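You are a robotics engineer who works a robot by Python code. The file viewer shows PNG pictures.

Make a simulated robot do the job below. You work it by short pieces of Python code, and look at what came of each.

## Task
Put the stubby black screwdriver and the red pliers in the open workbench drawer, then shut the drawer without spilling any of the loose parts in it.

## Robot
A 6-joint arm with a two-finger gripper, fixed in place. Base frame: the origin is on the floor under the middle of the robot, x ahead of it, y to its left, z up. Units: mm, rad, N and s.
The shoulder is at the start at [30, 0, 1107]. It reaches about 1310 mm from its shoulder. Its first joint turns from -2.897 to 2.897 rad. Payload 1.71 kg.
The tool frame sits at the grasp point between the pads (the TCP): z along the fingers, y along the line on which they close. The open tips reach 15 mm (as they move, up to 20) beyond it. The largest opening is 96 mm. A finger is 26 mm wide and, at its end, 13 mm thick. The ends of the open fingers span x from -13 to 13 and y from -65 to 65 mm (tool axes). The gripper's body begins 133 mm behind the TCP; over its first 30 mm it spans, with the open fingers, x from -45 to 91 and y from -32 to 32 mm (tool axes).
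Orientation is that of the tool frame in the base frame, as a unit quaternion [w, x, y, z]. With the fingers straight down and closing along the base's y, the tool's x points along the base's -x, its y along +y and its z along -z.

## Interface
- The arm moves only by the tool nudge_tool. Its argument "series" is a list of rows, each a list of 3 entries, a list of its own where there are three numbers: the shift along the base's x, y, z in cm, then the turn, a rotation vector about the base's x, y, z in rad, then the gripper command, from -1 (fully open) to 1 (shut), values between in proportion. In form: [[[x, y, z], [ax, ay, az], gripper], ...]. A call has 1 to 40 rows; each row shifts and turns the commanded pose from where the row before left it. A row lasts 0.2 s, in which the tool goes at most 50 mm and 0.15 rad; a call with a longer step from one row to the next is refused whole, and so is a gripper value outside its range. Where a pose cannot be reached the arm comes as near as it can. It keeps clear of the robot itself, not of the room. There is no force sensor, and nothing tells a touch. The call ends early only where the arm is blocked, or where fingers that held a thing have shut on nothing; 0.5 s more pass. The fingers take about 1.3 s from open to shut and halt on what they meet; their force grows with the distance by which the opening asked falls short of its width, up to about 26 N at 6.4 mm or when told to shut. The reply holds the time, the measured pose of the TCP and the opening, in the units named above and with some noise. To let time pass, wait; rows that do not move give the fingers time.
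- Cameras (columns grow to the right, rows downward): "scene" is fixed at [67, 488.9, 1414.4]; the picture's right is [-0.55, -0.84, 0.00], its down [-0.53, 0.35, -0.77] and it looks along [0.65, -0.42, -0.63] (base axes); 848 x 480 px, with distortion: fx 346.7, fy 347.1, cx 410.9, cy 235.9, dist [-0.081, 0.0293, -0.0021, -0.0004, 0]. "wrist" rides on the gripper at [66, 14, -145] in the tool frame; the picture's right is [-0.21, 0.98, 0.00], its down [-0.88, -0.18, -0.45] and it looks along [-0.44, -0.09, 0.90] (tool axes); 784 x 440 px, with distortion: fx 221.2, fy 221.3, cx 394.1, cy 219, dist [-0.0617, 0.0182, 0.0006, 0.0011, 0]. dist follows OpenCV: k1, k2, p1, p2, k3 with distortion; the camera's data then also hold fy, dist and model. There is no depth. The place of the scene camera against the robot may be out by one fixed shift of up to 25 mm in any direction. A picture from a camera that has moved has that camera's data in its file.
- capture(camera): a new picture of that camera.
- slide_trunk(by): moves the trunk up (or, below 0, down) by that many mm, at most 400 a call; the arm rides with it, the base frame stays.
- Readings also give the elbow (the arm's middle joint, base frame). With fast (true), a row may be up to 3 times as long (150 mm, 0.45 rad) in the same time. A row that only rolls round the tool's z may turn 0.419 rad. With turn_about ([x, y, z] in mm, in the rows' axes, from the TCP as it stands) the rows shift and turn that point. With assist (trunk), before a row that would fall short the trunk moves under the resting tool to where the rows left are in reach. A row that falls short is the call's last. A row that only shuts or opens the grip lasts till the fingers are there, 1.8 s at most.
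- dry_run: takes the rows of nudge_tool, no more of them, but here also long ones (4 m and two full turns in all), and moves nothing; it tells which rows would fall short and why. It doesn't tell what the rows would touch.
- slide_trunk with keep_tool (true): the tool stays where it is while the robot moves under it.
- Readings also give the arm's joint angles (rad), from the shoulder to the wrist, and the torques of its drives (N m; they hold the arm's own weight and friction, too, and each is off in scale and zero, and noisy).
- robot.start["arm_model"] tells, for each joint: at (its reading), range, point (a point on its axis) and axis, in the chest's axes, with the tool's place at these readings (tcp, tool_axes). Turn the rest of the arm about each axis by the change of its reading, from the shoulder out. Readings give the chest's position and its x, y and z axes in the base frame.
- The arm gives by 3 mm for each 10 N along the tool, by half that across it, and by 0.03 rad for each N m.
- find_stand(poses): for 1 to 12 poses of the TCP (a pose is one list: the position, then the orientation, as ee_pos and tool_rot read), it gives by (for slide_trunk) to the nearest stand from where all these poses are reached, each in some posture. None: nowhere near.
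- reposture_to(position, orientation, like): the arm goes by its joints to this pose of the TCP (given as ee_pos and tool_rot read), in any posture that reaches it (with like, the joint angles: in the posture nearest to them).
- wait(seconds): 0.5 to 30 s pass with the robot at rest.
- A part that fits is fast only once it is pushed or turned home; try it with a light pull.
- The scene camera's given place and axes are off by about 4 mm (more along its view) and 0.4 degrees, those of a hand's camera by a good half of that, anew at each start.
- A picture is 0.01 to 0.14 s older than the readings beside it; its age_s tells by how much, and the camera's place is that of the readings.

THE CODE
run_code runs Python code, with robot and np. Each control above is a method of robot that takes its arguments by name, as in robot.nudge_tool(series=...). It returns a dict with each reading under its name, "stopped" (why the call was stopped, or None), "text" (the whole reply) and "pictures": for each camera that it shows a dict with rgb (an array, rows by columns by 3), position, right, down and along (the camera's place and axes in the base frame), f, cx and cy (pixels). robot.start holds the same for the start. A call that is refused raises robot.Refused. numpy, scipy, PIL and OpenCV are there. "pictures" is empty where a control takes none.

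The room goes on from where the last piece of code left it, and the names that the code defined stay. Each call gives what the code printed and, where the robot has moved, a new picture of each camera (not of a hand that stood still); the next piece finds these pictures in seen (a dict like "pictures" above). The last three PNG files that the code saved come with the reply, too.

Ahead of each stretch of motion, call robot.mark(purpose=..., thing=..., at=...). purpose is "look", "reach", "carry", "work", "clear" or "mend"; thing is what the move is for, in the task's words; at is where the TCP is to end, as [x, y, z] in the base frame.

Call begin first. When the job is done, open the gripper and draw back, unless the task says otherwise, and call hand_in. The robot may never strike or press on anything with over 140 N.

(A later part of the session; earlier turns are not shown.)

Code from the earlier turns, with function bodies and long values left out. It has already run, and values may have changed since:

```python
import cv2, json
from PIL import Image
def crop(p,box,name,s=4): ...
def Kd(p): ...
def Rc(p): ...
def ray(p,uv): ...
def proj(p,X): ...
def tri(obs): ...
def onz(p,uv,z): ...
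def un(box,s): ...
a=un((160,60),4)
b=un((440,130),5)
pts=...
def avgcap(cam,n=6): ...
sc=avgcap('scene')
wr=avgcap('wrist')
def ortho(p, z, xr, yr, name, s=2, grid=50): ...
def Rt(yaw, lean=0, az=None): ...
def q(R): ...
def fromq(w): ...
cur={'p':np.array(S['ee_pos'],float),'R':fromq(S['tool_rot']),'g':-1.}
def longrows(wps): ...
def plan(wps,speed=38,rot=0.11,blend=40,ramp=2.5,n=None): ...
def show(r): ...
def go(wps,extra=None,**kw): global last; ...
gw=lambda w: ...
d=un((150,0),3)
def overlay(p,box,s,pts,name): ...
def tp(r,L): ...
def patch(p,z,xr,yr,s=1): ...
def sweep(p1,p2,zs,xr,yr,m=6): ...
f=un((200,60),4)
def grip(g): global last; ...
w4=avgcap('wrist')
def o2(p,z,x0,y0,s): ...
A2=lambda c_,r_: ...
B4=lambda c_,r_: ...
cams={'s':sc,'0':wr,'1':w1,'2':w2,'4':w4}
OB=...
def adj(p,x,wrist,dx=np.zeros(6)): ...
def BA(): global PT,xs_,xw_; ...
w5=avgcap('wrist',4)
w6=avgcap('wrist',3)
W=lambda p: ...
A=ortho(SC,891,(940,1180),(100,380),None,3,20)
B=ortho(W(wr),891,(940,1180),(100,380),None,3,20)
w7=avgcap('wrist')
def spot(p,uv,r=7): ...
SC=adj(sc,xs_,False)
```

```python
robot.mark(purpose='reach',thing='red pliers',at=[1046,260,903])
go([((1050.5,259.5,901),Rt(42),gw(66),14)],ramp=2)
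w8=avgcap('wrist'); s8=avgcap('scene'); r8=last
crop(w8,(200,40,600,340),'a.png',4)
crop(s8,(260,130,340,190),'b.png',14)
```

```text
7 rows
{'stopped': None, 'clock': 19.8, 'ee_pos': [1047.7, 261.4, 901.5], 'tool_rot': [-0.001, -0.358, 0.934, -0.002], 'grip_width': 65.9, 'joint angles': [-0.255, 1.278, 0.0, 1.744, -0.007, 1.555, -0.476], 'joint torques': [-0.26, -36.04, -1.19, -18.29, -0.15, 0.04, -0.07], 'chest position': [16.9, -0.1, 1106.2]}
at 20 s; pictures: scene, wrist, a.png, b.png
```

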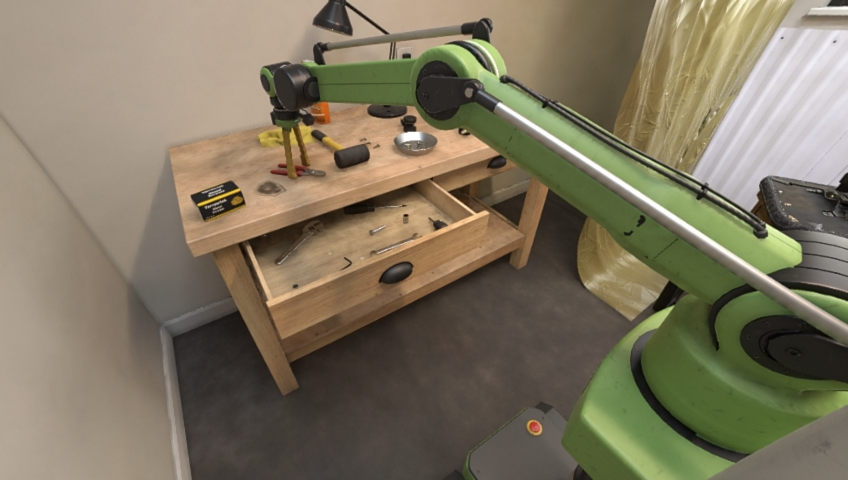

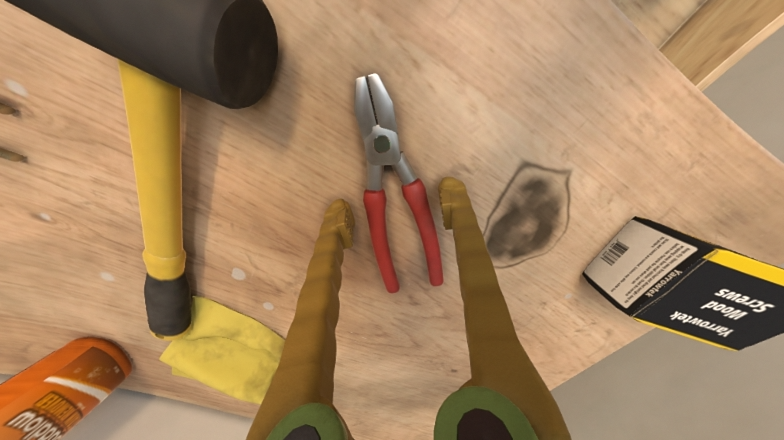

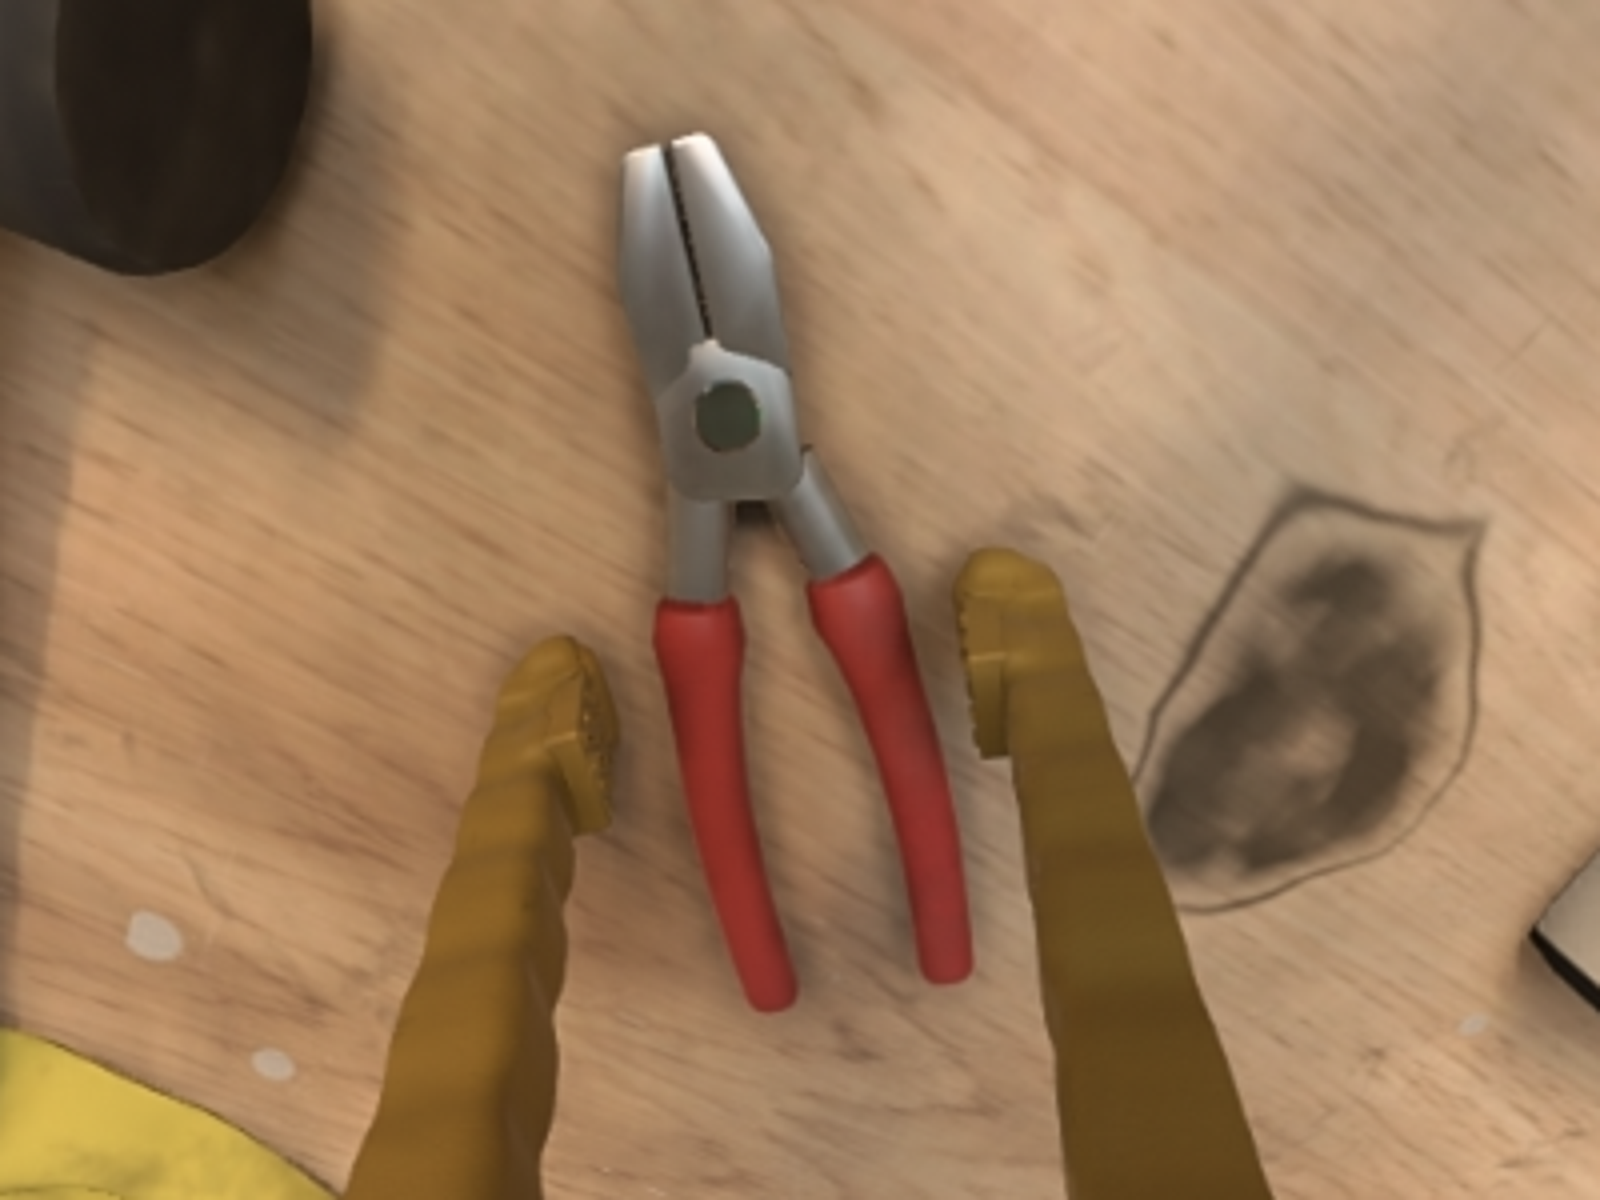

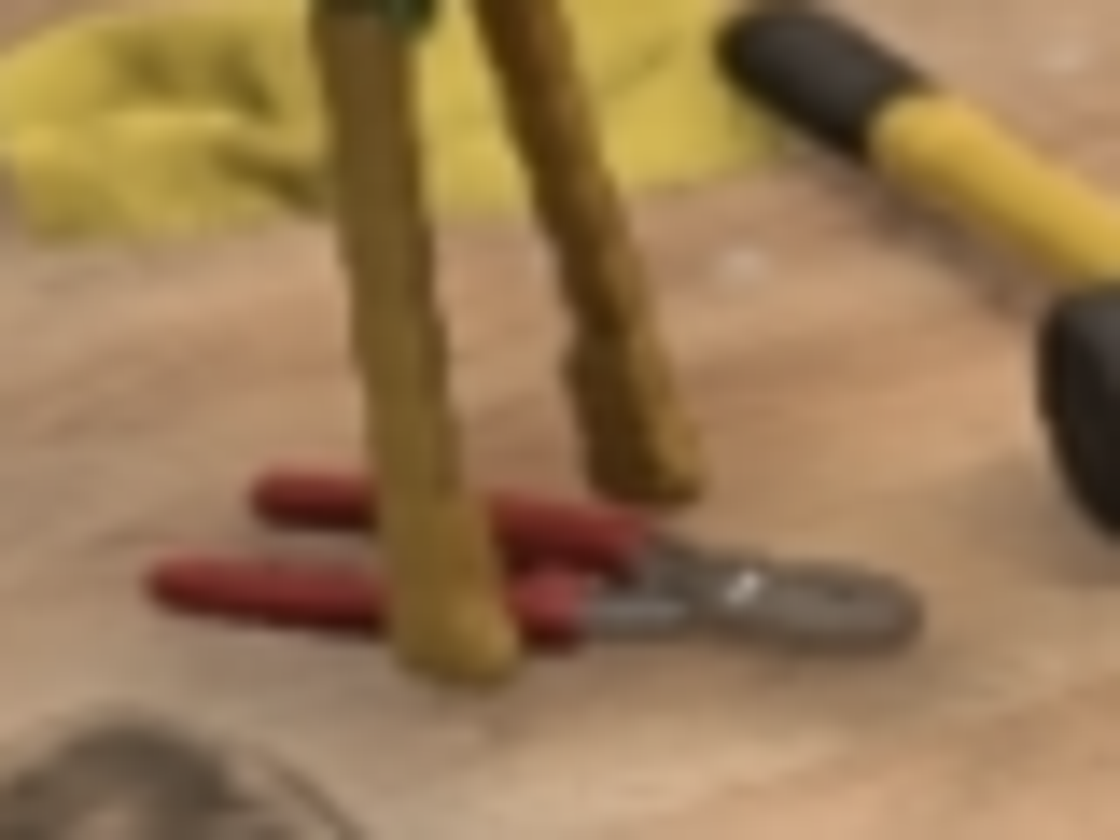

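```python
g_=un((200,40),4); h_=un((260,130),14)
for k,(u,v) in {'b6':(OB['b6']['7'],spot(w8,g_(155,936),12)),'b7':(OB['b7']['7'],spot(w8,g_(273,1064),9)),'b1':(OB['b1']['7'],spot(w8,(107,276),12)),'b4':(OB['b4']['7'],spot(w8,(15,87),14)),'sp':(spot(w7,f(1335,813)),spot(w8,g_(1473,1024))),'k':(f(1302,398),g_(1480,525)),'ptip':(f(688,118),g_(667,140))}.items(): print(k,tri([(W(w7),u),(W(w8),v)]))
# dense scale between the two views on the bench plane
def match(p1,p2,z,cs,h=22,m=6,s=2):
    out=[]
    for x,y in cs:
        A=patch(p1,z,(x-h-m,x+h+m),(y-h-m,y+h+m),s);B=patch(p2,z,(x-h,x+h),(y-h,y+h),s)
        r=cv2.matchTemplate(A,B,cv2.TM_CCOEFF_NORMED); rr=cv2.resize(r,None,fx=9,fy=9,interpolation=cv2.INTER_CUBIC)
        i,j=(np.array(np.unravel_index(rr.argmax(),rr.shape))-4)/9/s-m
        out.append((x,y,-i,-j,r.max()))
    return np.array(out)
M=match(W(w7),W(w8),880,[(1000,350),(960,300),(960,250),(1080,190),(1110,195),(940,350),(960,400),(1170,175),(920,330),(990,290)])
print(M.round(2))
M=M[M[:,4]>.5]
Aa=np.vstack([np.c_[M[:,0]-1000,np.ones(len(M)),np.zeros(len(M))],np.c_[M[:,1]-230,np.zeros(len(M)),np.ones(len(M))]]);k=np.linalg.lstsq(Aa,np.r_[M[:,2],M[:,3]],rcond=None)[0]
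H7,H8=W(w7)['position'][2]-880,W(w8)['position'][2]-880
print(k,H7,H8,'z',880+k[0]/(1/H7-1/H8))
hh=r8['grip_width']/2
overlay(adj(s8,xs_,False),(260,130,340,190),14,tp(r8,[[x,s_*(hh+t),17.5] for s_ in(-1,1) for x in(-10,10) for t in (2,12)]),'b.png')
overlay(W(w8),(300,140,500,280),7,tp(r8,[[x,s_*(hh+t),17.5] for s_ in(-1,1) for x in(-13,0,13) for t in (2,15)]),'a.png')
```

```text
b6 (array([1195. ,  164.8,  881.4]), [0.1, 0.1])
b7 (array([1223. ,  203. ,  881.7]), [0.1, 0.1])
b1 (array([1271.3,   44. ,  879.9]), [0.1, 0.1])
b4 (array([1105.6,    5.9,  880.2]), [0.1, 0.1])
sp (array([1050.6,  468.3,  884.5]), [0.1, 0.1])
k (array([960.7, 365.4, 882.9]), [0.1, 0.1])
ptip (array([984.3, 203.4, 891.6]), [0.0, 0.0])
[[1000.    350.     -0.5    -0.83    0.85]
 [ 960.    300.      0.11   -0.44    0.95]
 [ 960.    250.      0.11   -0.22    0.96]
 [1080.    190.     -0.33   -0.17    0.93]
 [1110.    195.     -0.5    -0.78    0.61]
 [ 940.    350.      0.28   -0.89    0.92]
 [ 960.    400.      0.17   -1.22    0.96]
 [1170.    175.     -0.44   -0.11    0.95]
 [ 920.    330.      0.33   -0.78    0.95]
 [ 990.    290.     -0.11   -0.61    0.76]]
[-0.00354338 -0.05699851 -0.41775668] 226.21088192572734 167.41807552810178 z 882.2824894061614
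at 20 s; pictures: b.png, a.png
```

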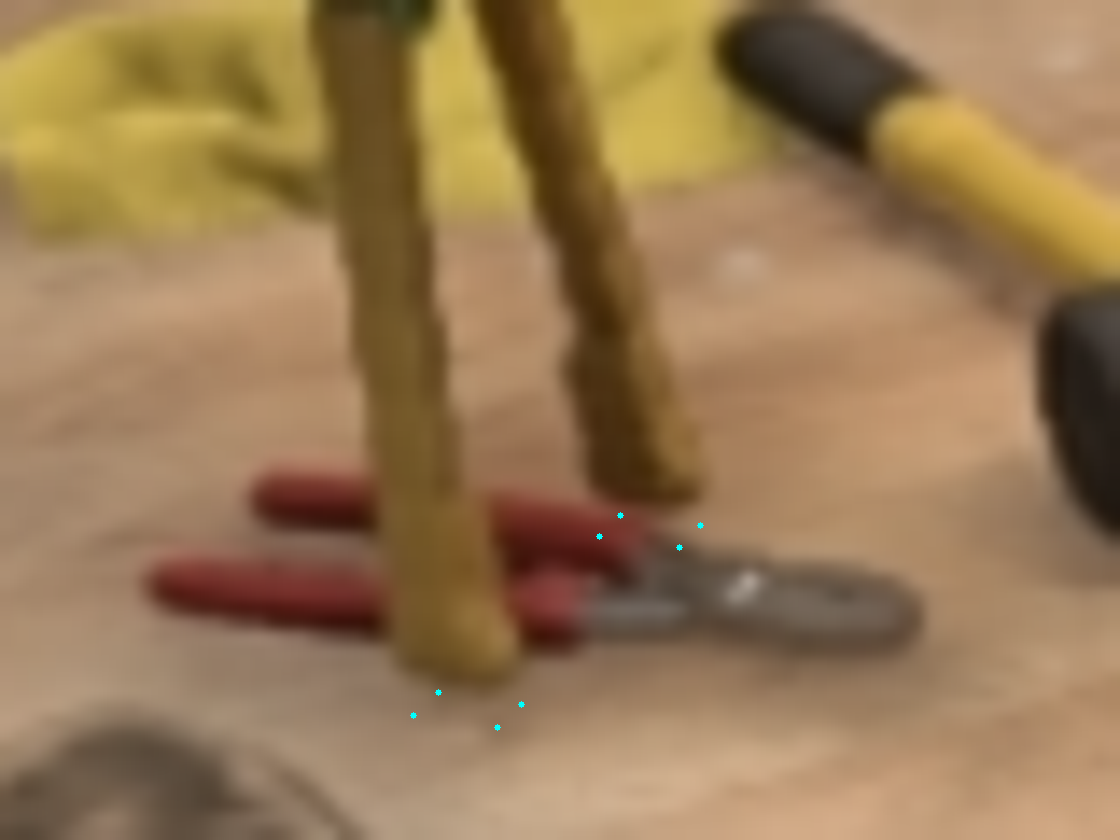

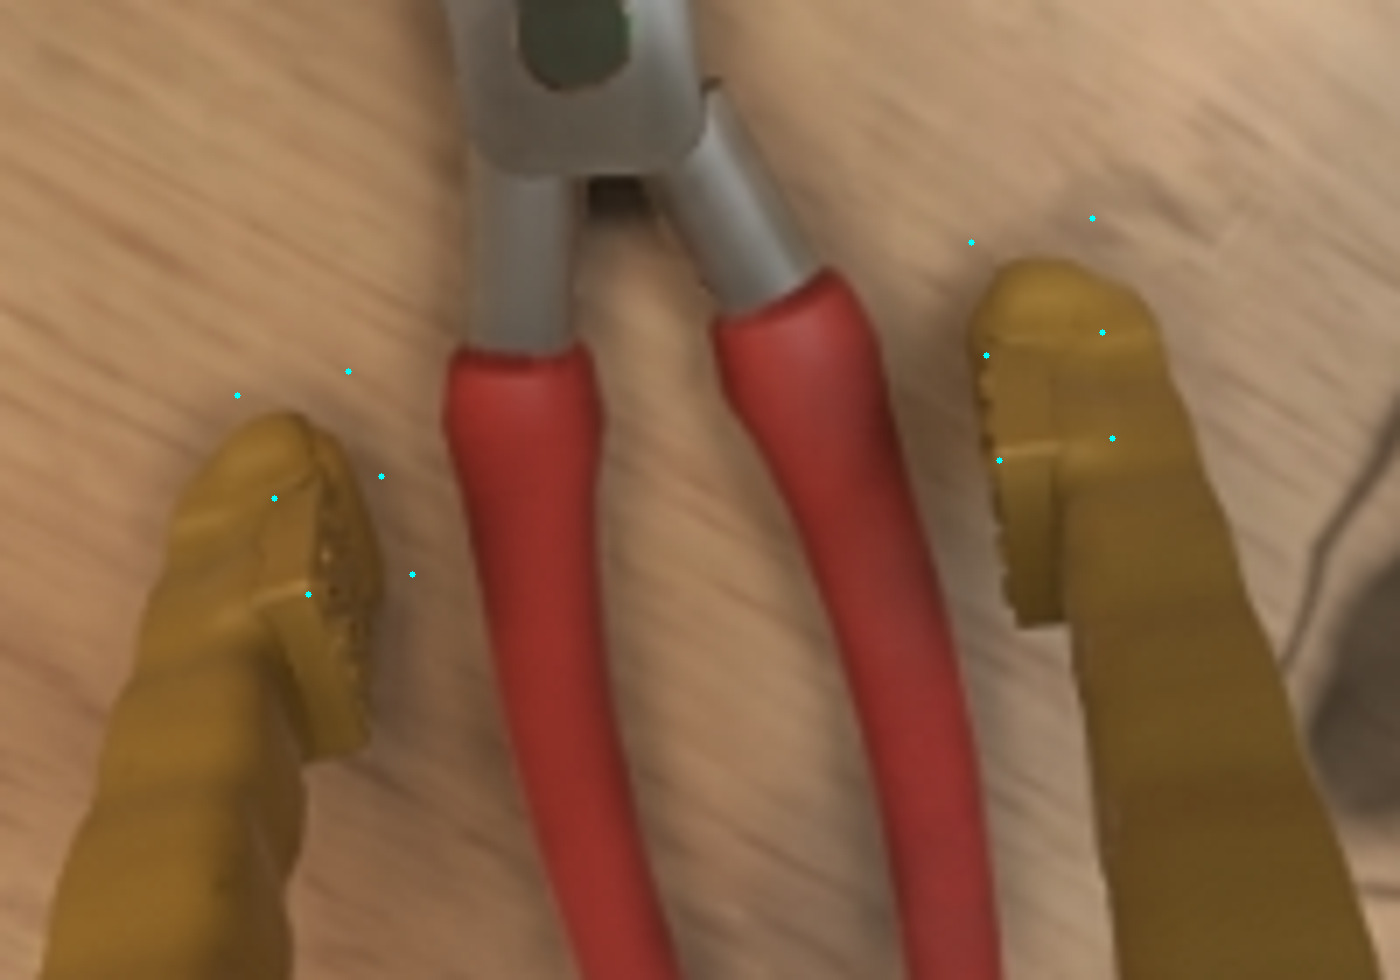

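```python
robot.mark(purpose='reach',thing='red pliers',at=[1047,261,898])
last=robot.nudge_tool(series=[[[-0.05,-0.05,-0.37],[0,0,0],gw(60)],[[0,0,0],[0,0,0],1.0]]); show(last)
cur['p']=cur['p']+[-.5,-.5,-3.7]; cur['g']=1.
w9=avgcap('wrist',4); s9=avgcap('scene',4); r9=last
crop(w9,(280,50,520,320),'a.png',4)
crop(s9,(260,130,340,190),'b.png',14)
ortho(W(wr),726,(640,1000),(-140,500),'c.png',2.5)
```

```text
{'stopped': None, 'clock': 21.7, 'ee_pos': [1046.9, 260.2, 899.7], 'tool_rot': [0.0, -0.358, 0.934, 0.002], 'grip_width': 48.7, 'joint angles': [-0.253, 1.288, 0.0, 1.74, -0.002, 1.557, -0.48], 'joint torques': [-1.78, -34.81, -0.61, -16.18, 0.04, -0.04, -0.09], 'chest position': [16.6, -0.2, 1106.2]}
at 22 s; pictures: scene, wrist, a.png, b.png, c.png
```

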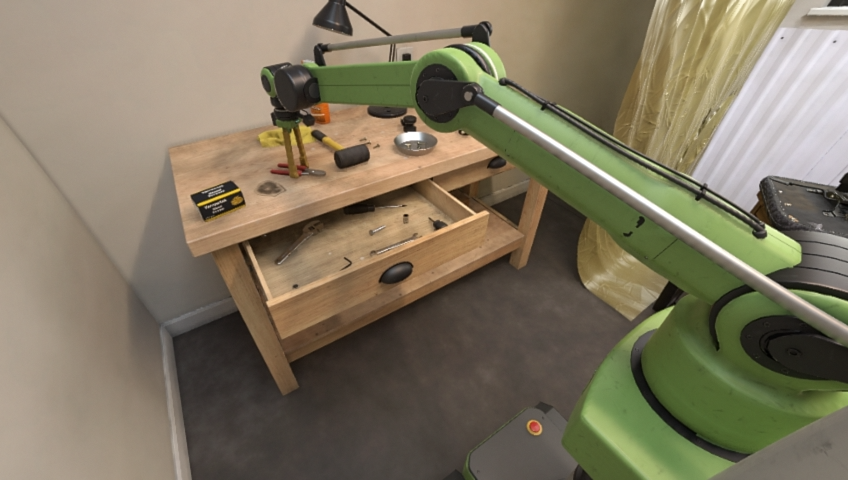

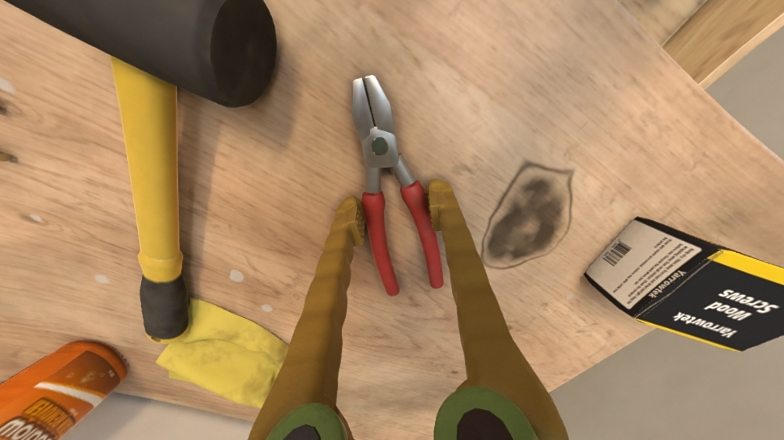

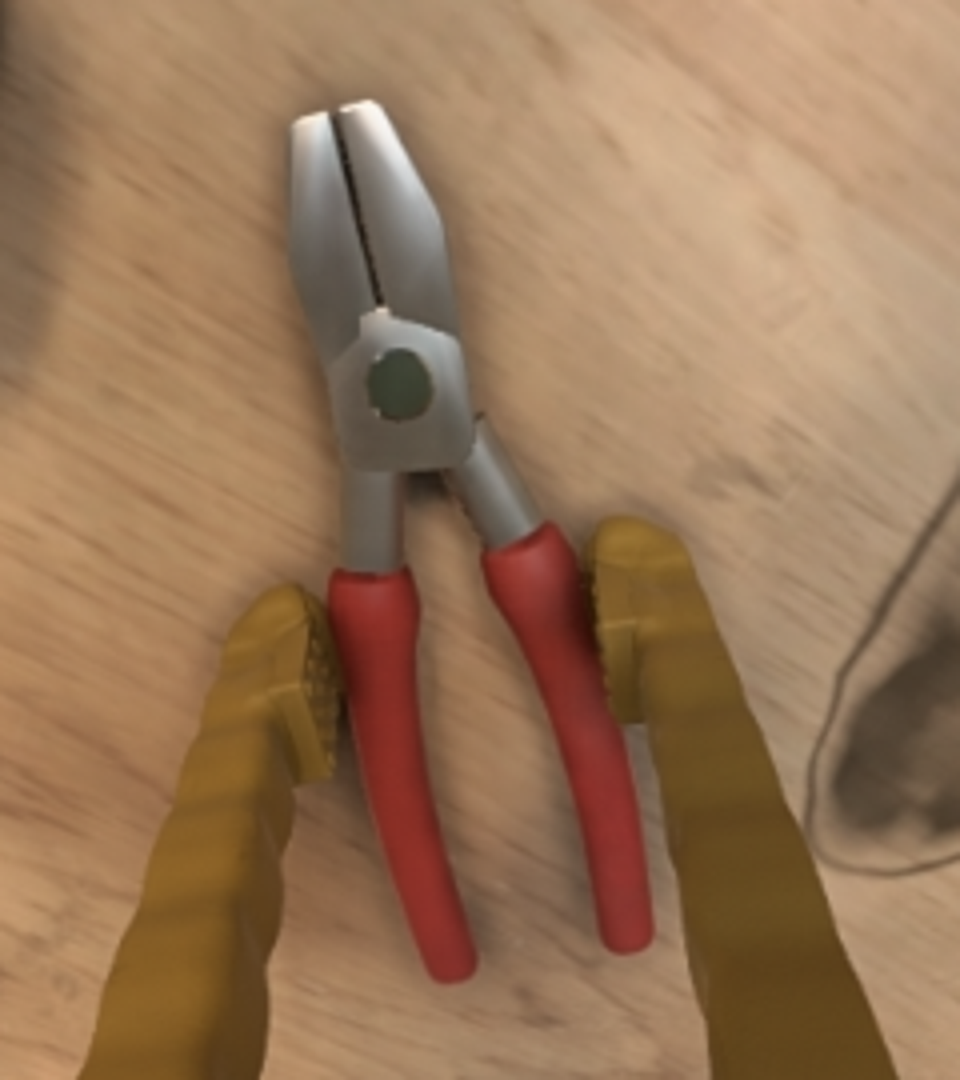

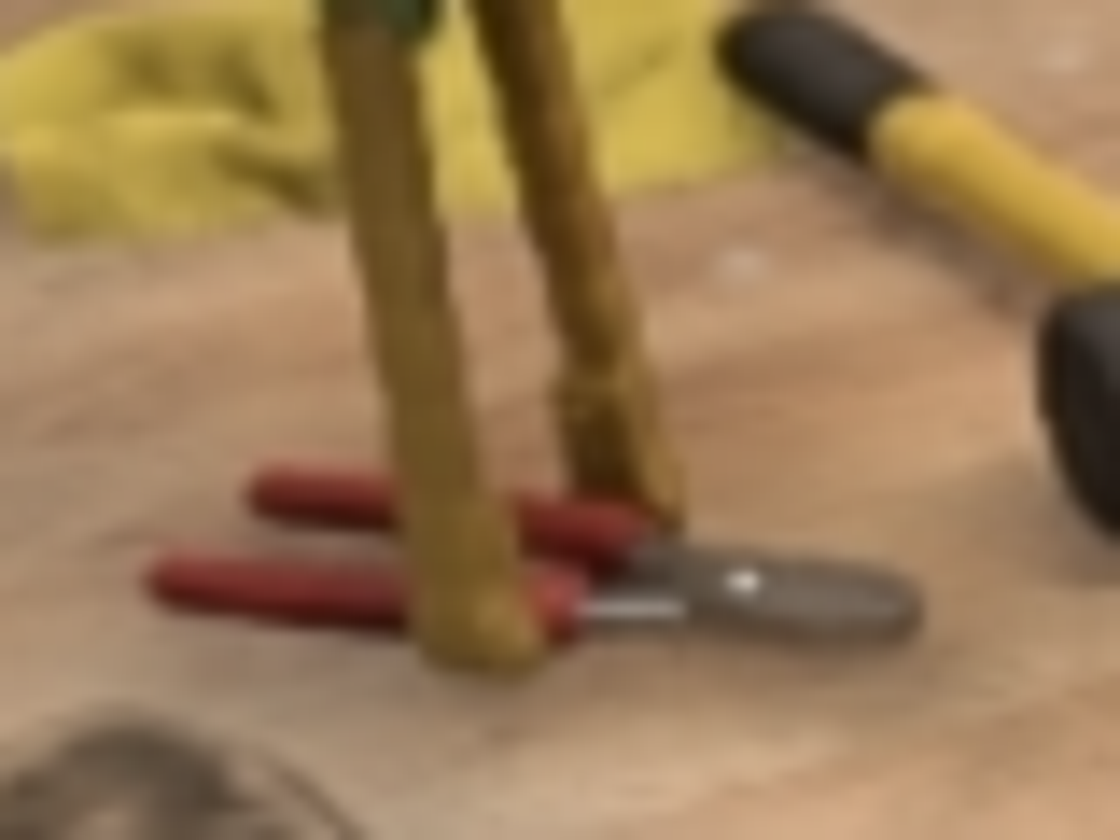

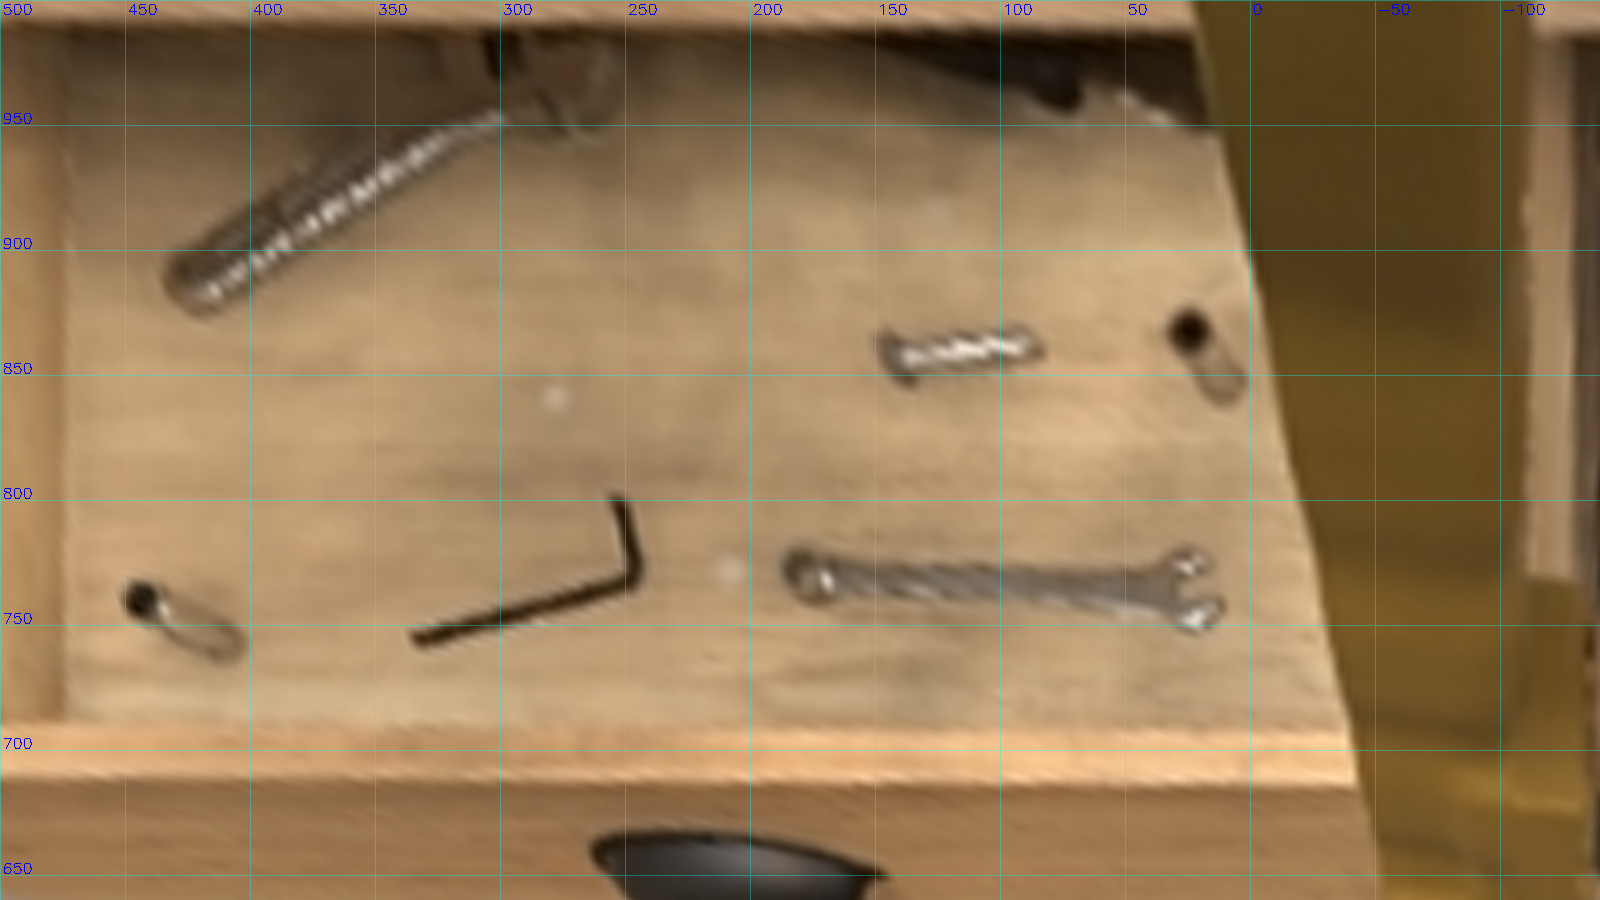

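```python
robot.mark(purpose='carry',thing='red pliers',at=[778,364,742])
go([((1046,260,950),Rt(42),1,18),((771,363,930),Rt(0),1,34)],ramp=2.5)
w10=avgcap('wrist'); s10=avgcap('scene',4); r10=last
crop(w10,(230,30,580,330),'a.png',4)
crop(s10,(230,140,400,310),'b.png',6)
ortho(W(w10),726,(620,940),(180,520),'c.png',3.5,20)
```

```text
15 rows
{'stopped': None, 'clock': 25.7, 'ee_pos': [768.9, 364.3, 932.2], 'tool_rot': [0.001, -0.002, 1.0, -0.001], 'grip_width': 48.7, 'joint angles': [-0.469, 0.745, 0.0, 2.217, -0.009, 1.555, 0.468], 'joint torques': [0.09, -28.06, -0.88, -15.48, -0.19, -0.18, -0.13], 'chest position': [16.6, -0.1, 1106.2]}
at 26 s; pictures: scene, wrist, a.png, b.png, c.png
```

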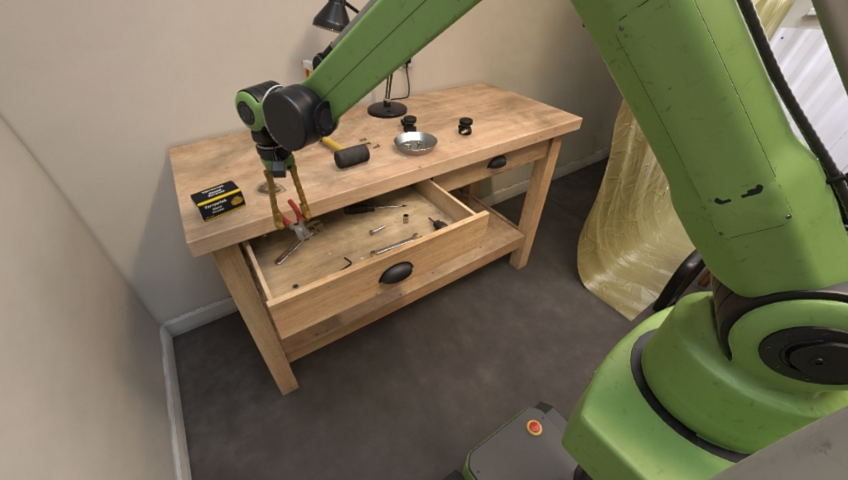

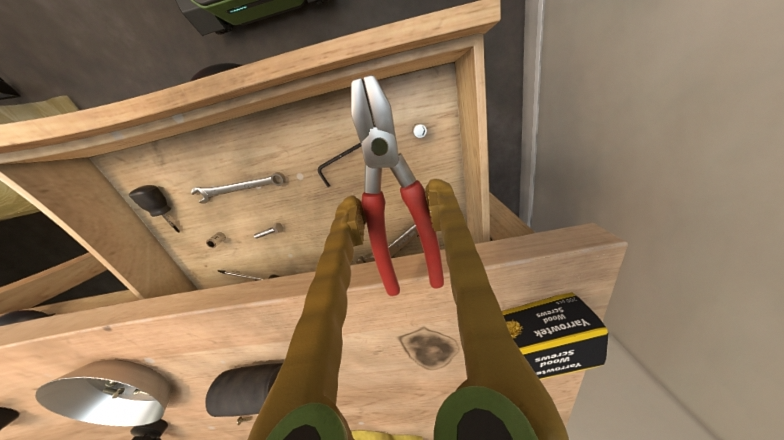

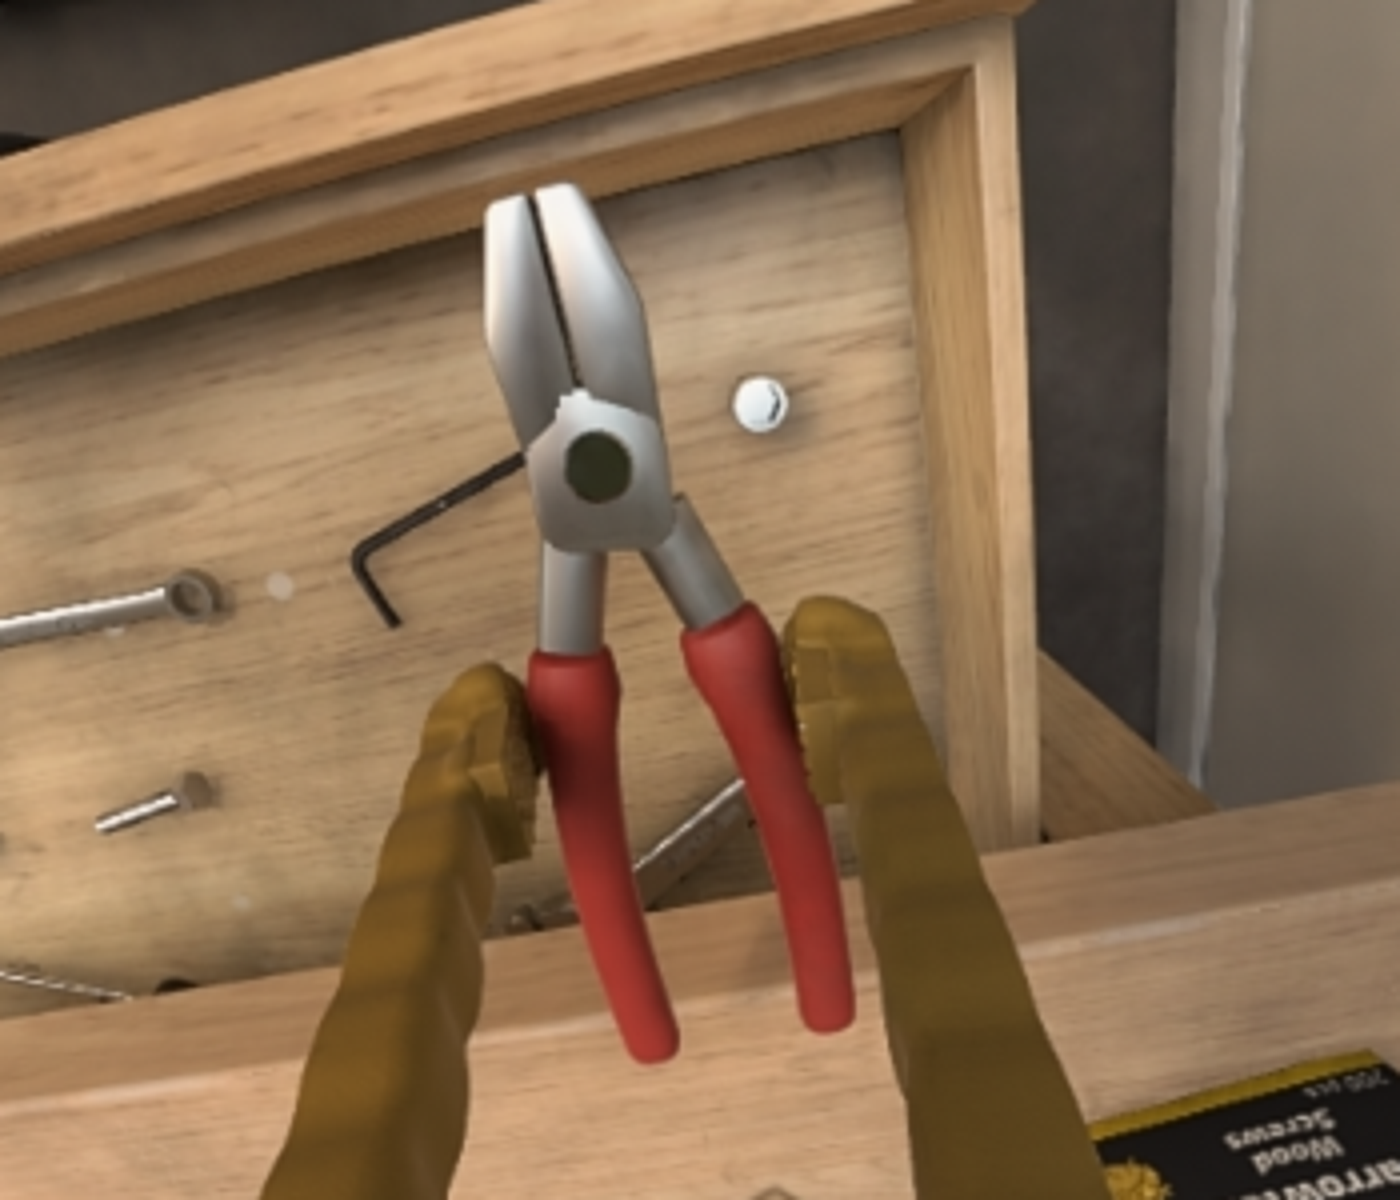

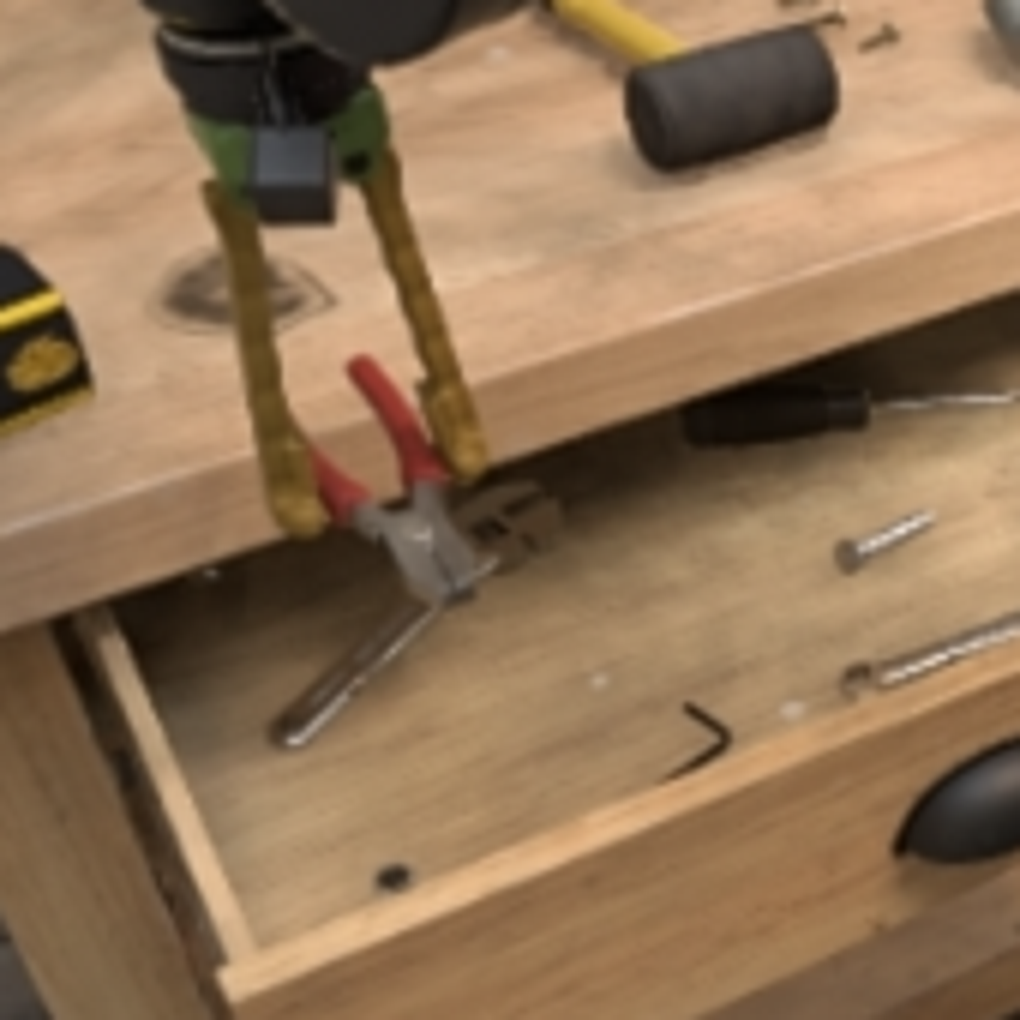

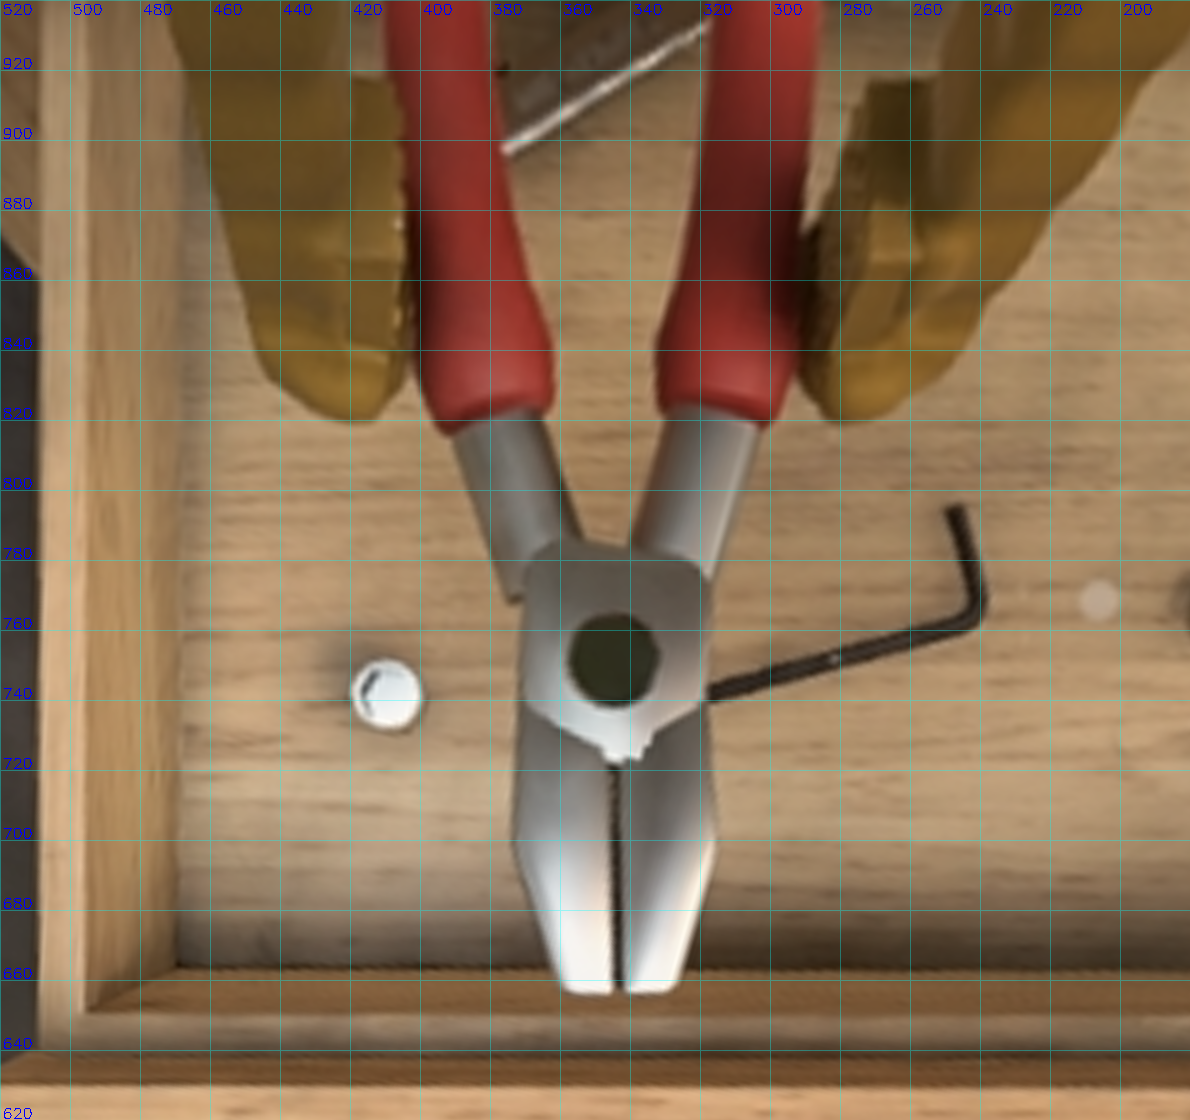

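```python
robot.mark(purpose='carry',thing='red pliers',at=[779,364,742])
go([((773,363,835),Rt(0),1,30),((781,363,770),Rt(0),1,26),((781,363,740),Rt(0),1,13)],ramp=2)
w11=avgcap('wrist',4); r11=last
crop(w11,(230,30,580,330),'a.png',4)
```

```text
10 rows
{'stopped': None, 'clock': 28.1, 'ee_pos': [779.4, 361.5, 741.9], 'tool_rot': [0.001, -0.002, 1.0, -0.001], 'grip_width': 48.7, 'joint angles': [-0.461, 1.028, 0.0, 2.461, -0.009, 1.555, 0.459], 'joint torques': [-0.83, -30.66, -0.83, -12.55, -0.03, -0.13, -0.19], 'chest position': [16.7, -0.2, 1106.2]}
at 28 s; pictures: scene, wrist, a.png
```

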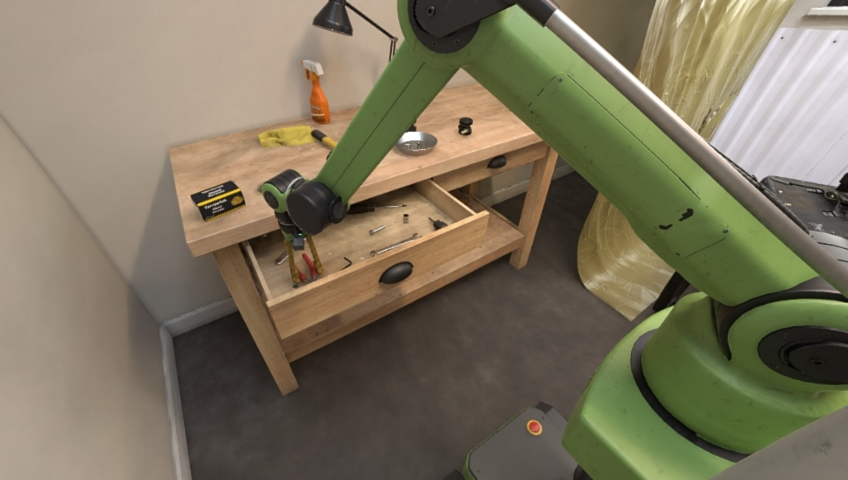

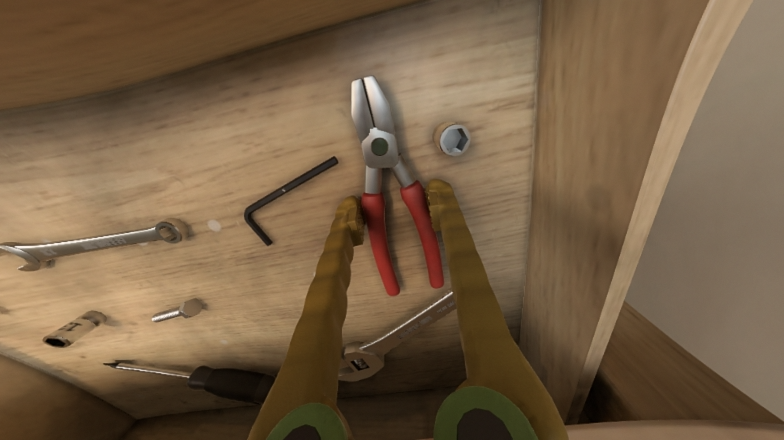

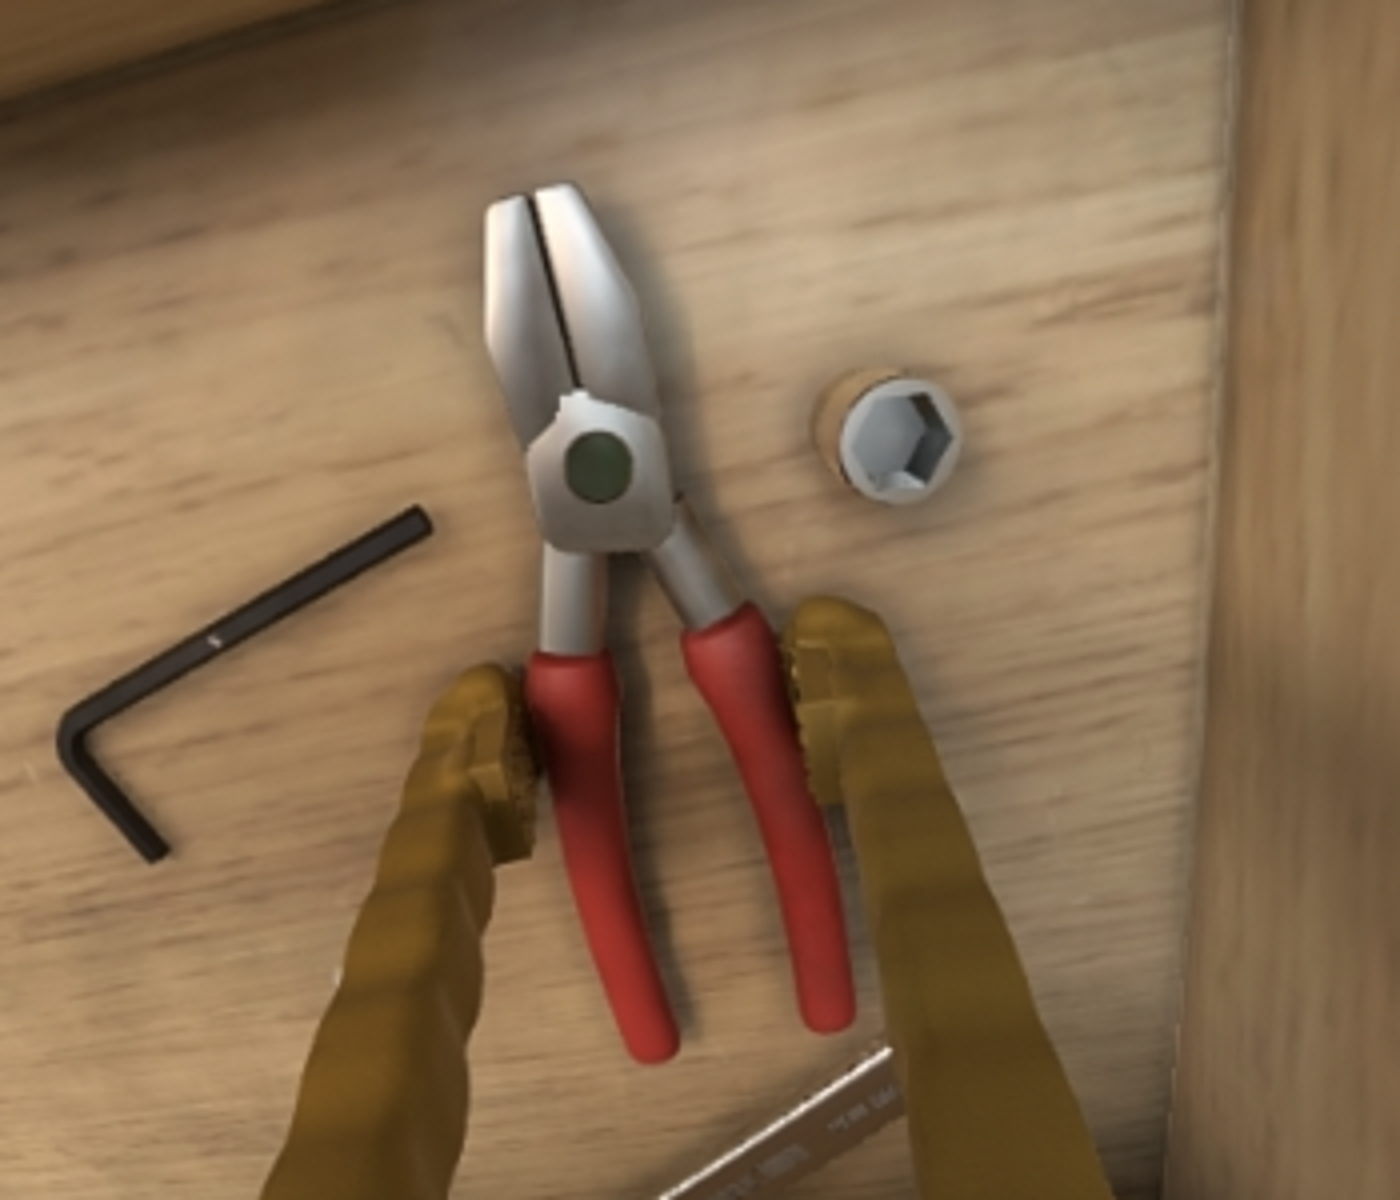

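```python
robot.mark(purpose='clear',thing='red pliers',at=[779,362,742])
grip(gw(66))
crop(sc,(410,130,590,215),'a.png',9)
crop(w4,(0,280,400,440),'b.png',4)
crop(wr,(260,260,470,330),'c.png',8)
for lean in (45,55,65):
    R=Rt(0,lean)
    print(lean,robot.dry_run(series=longrows([((779,362,880),Rt(0)),((640,300,900),Rt(0,25)),((585,265,860),Rt(0,lean-10)),((585,260,785),R),((750,260,785),R),((915,260,785),R),((800,260,830),R)]))['text'])
```

```text
{'stopped': None, 'clock': 28.8, 'ee_pos': [779.3, 361.9, 741.7], 'tool_rot': [0.0, -0.002, 1.0, -0.001], 'grip_width': 65.7, 'joint angles': [-0.461, 1.028, 0.0, 2.461, -0.009, 1.557, 0.459], 'joint torques': [-0.91, -30.17, -0.84, -11.68, -0.12, -0.09, -0.12], 'chest position': [16.6, -0.1, 1106.2]}
45 would fall short: row 4, 5 (row 4: joint 3 at its end (1 is at the shoulder); short by 76.0 mm and 0.175 rad; another posture of the arm reaches the last pose; with assist the robot looks for a place from which the rows are in reach)
55 would fall short: row 3, 4, 5, 6 (row 3: joint 3 at its end (1 is at the shoulder); short by 21.0 mm and 0.087 rad; another posture of the arm reaches the last pose; with assist the robot looks for a place from which the rows are in reach)
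65 would fall short: row 3, 4, 5, 6, 7 (row 3: joint 3 at its end (1 is at the shoulder); short by 32.0 mm and 0.227 rad; the last pose is in reach with the trunk moved by -50.0 mm; with assist the robot looks for a place from which the rows are in reach)
at 29 s; pictures: scene, wrist, a.png, b.png, c.png
```

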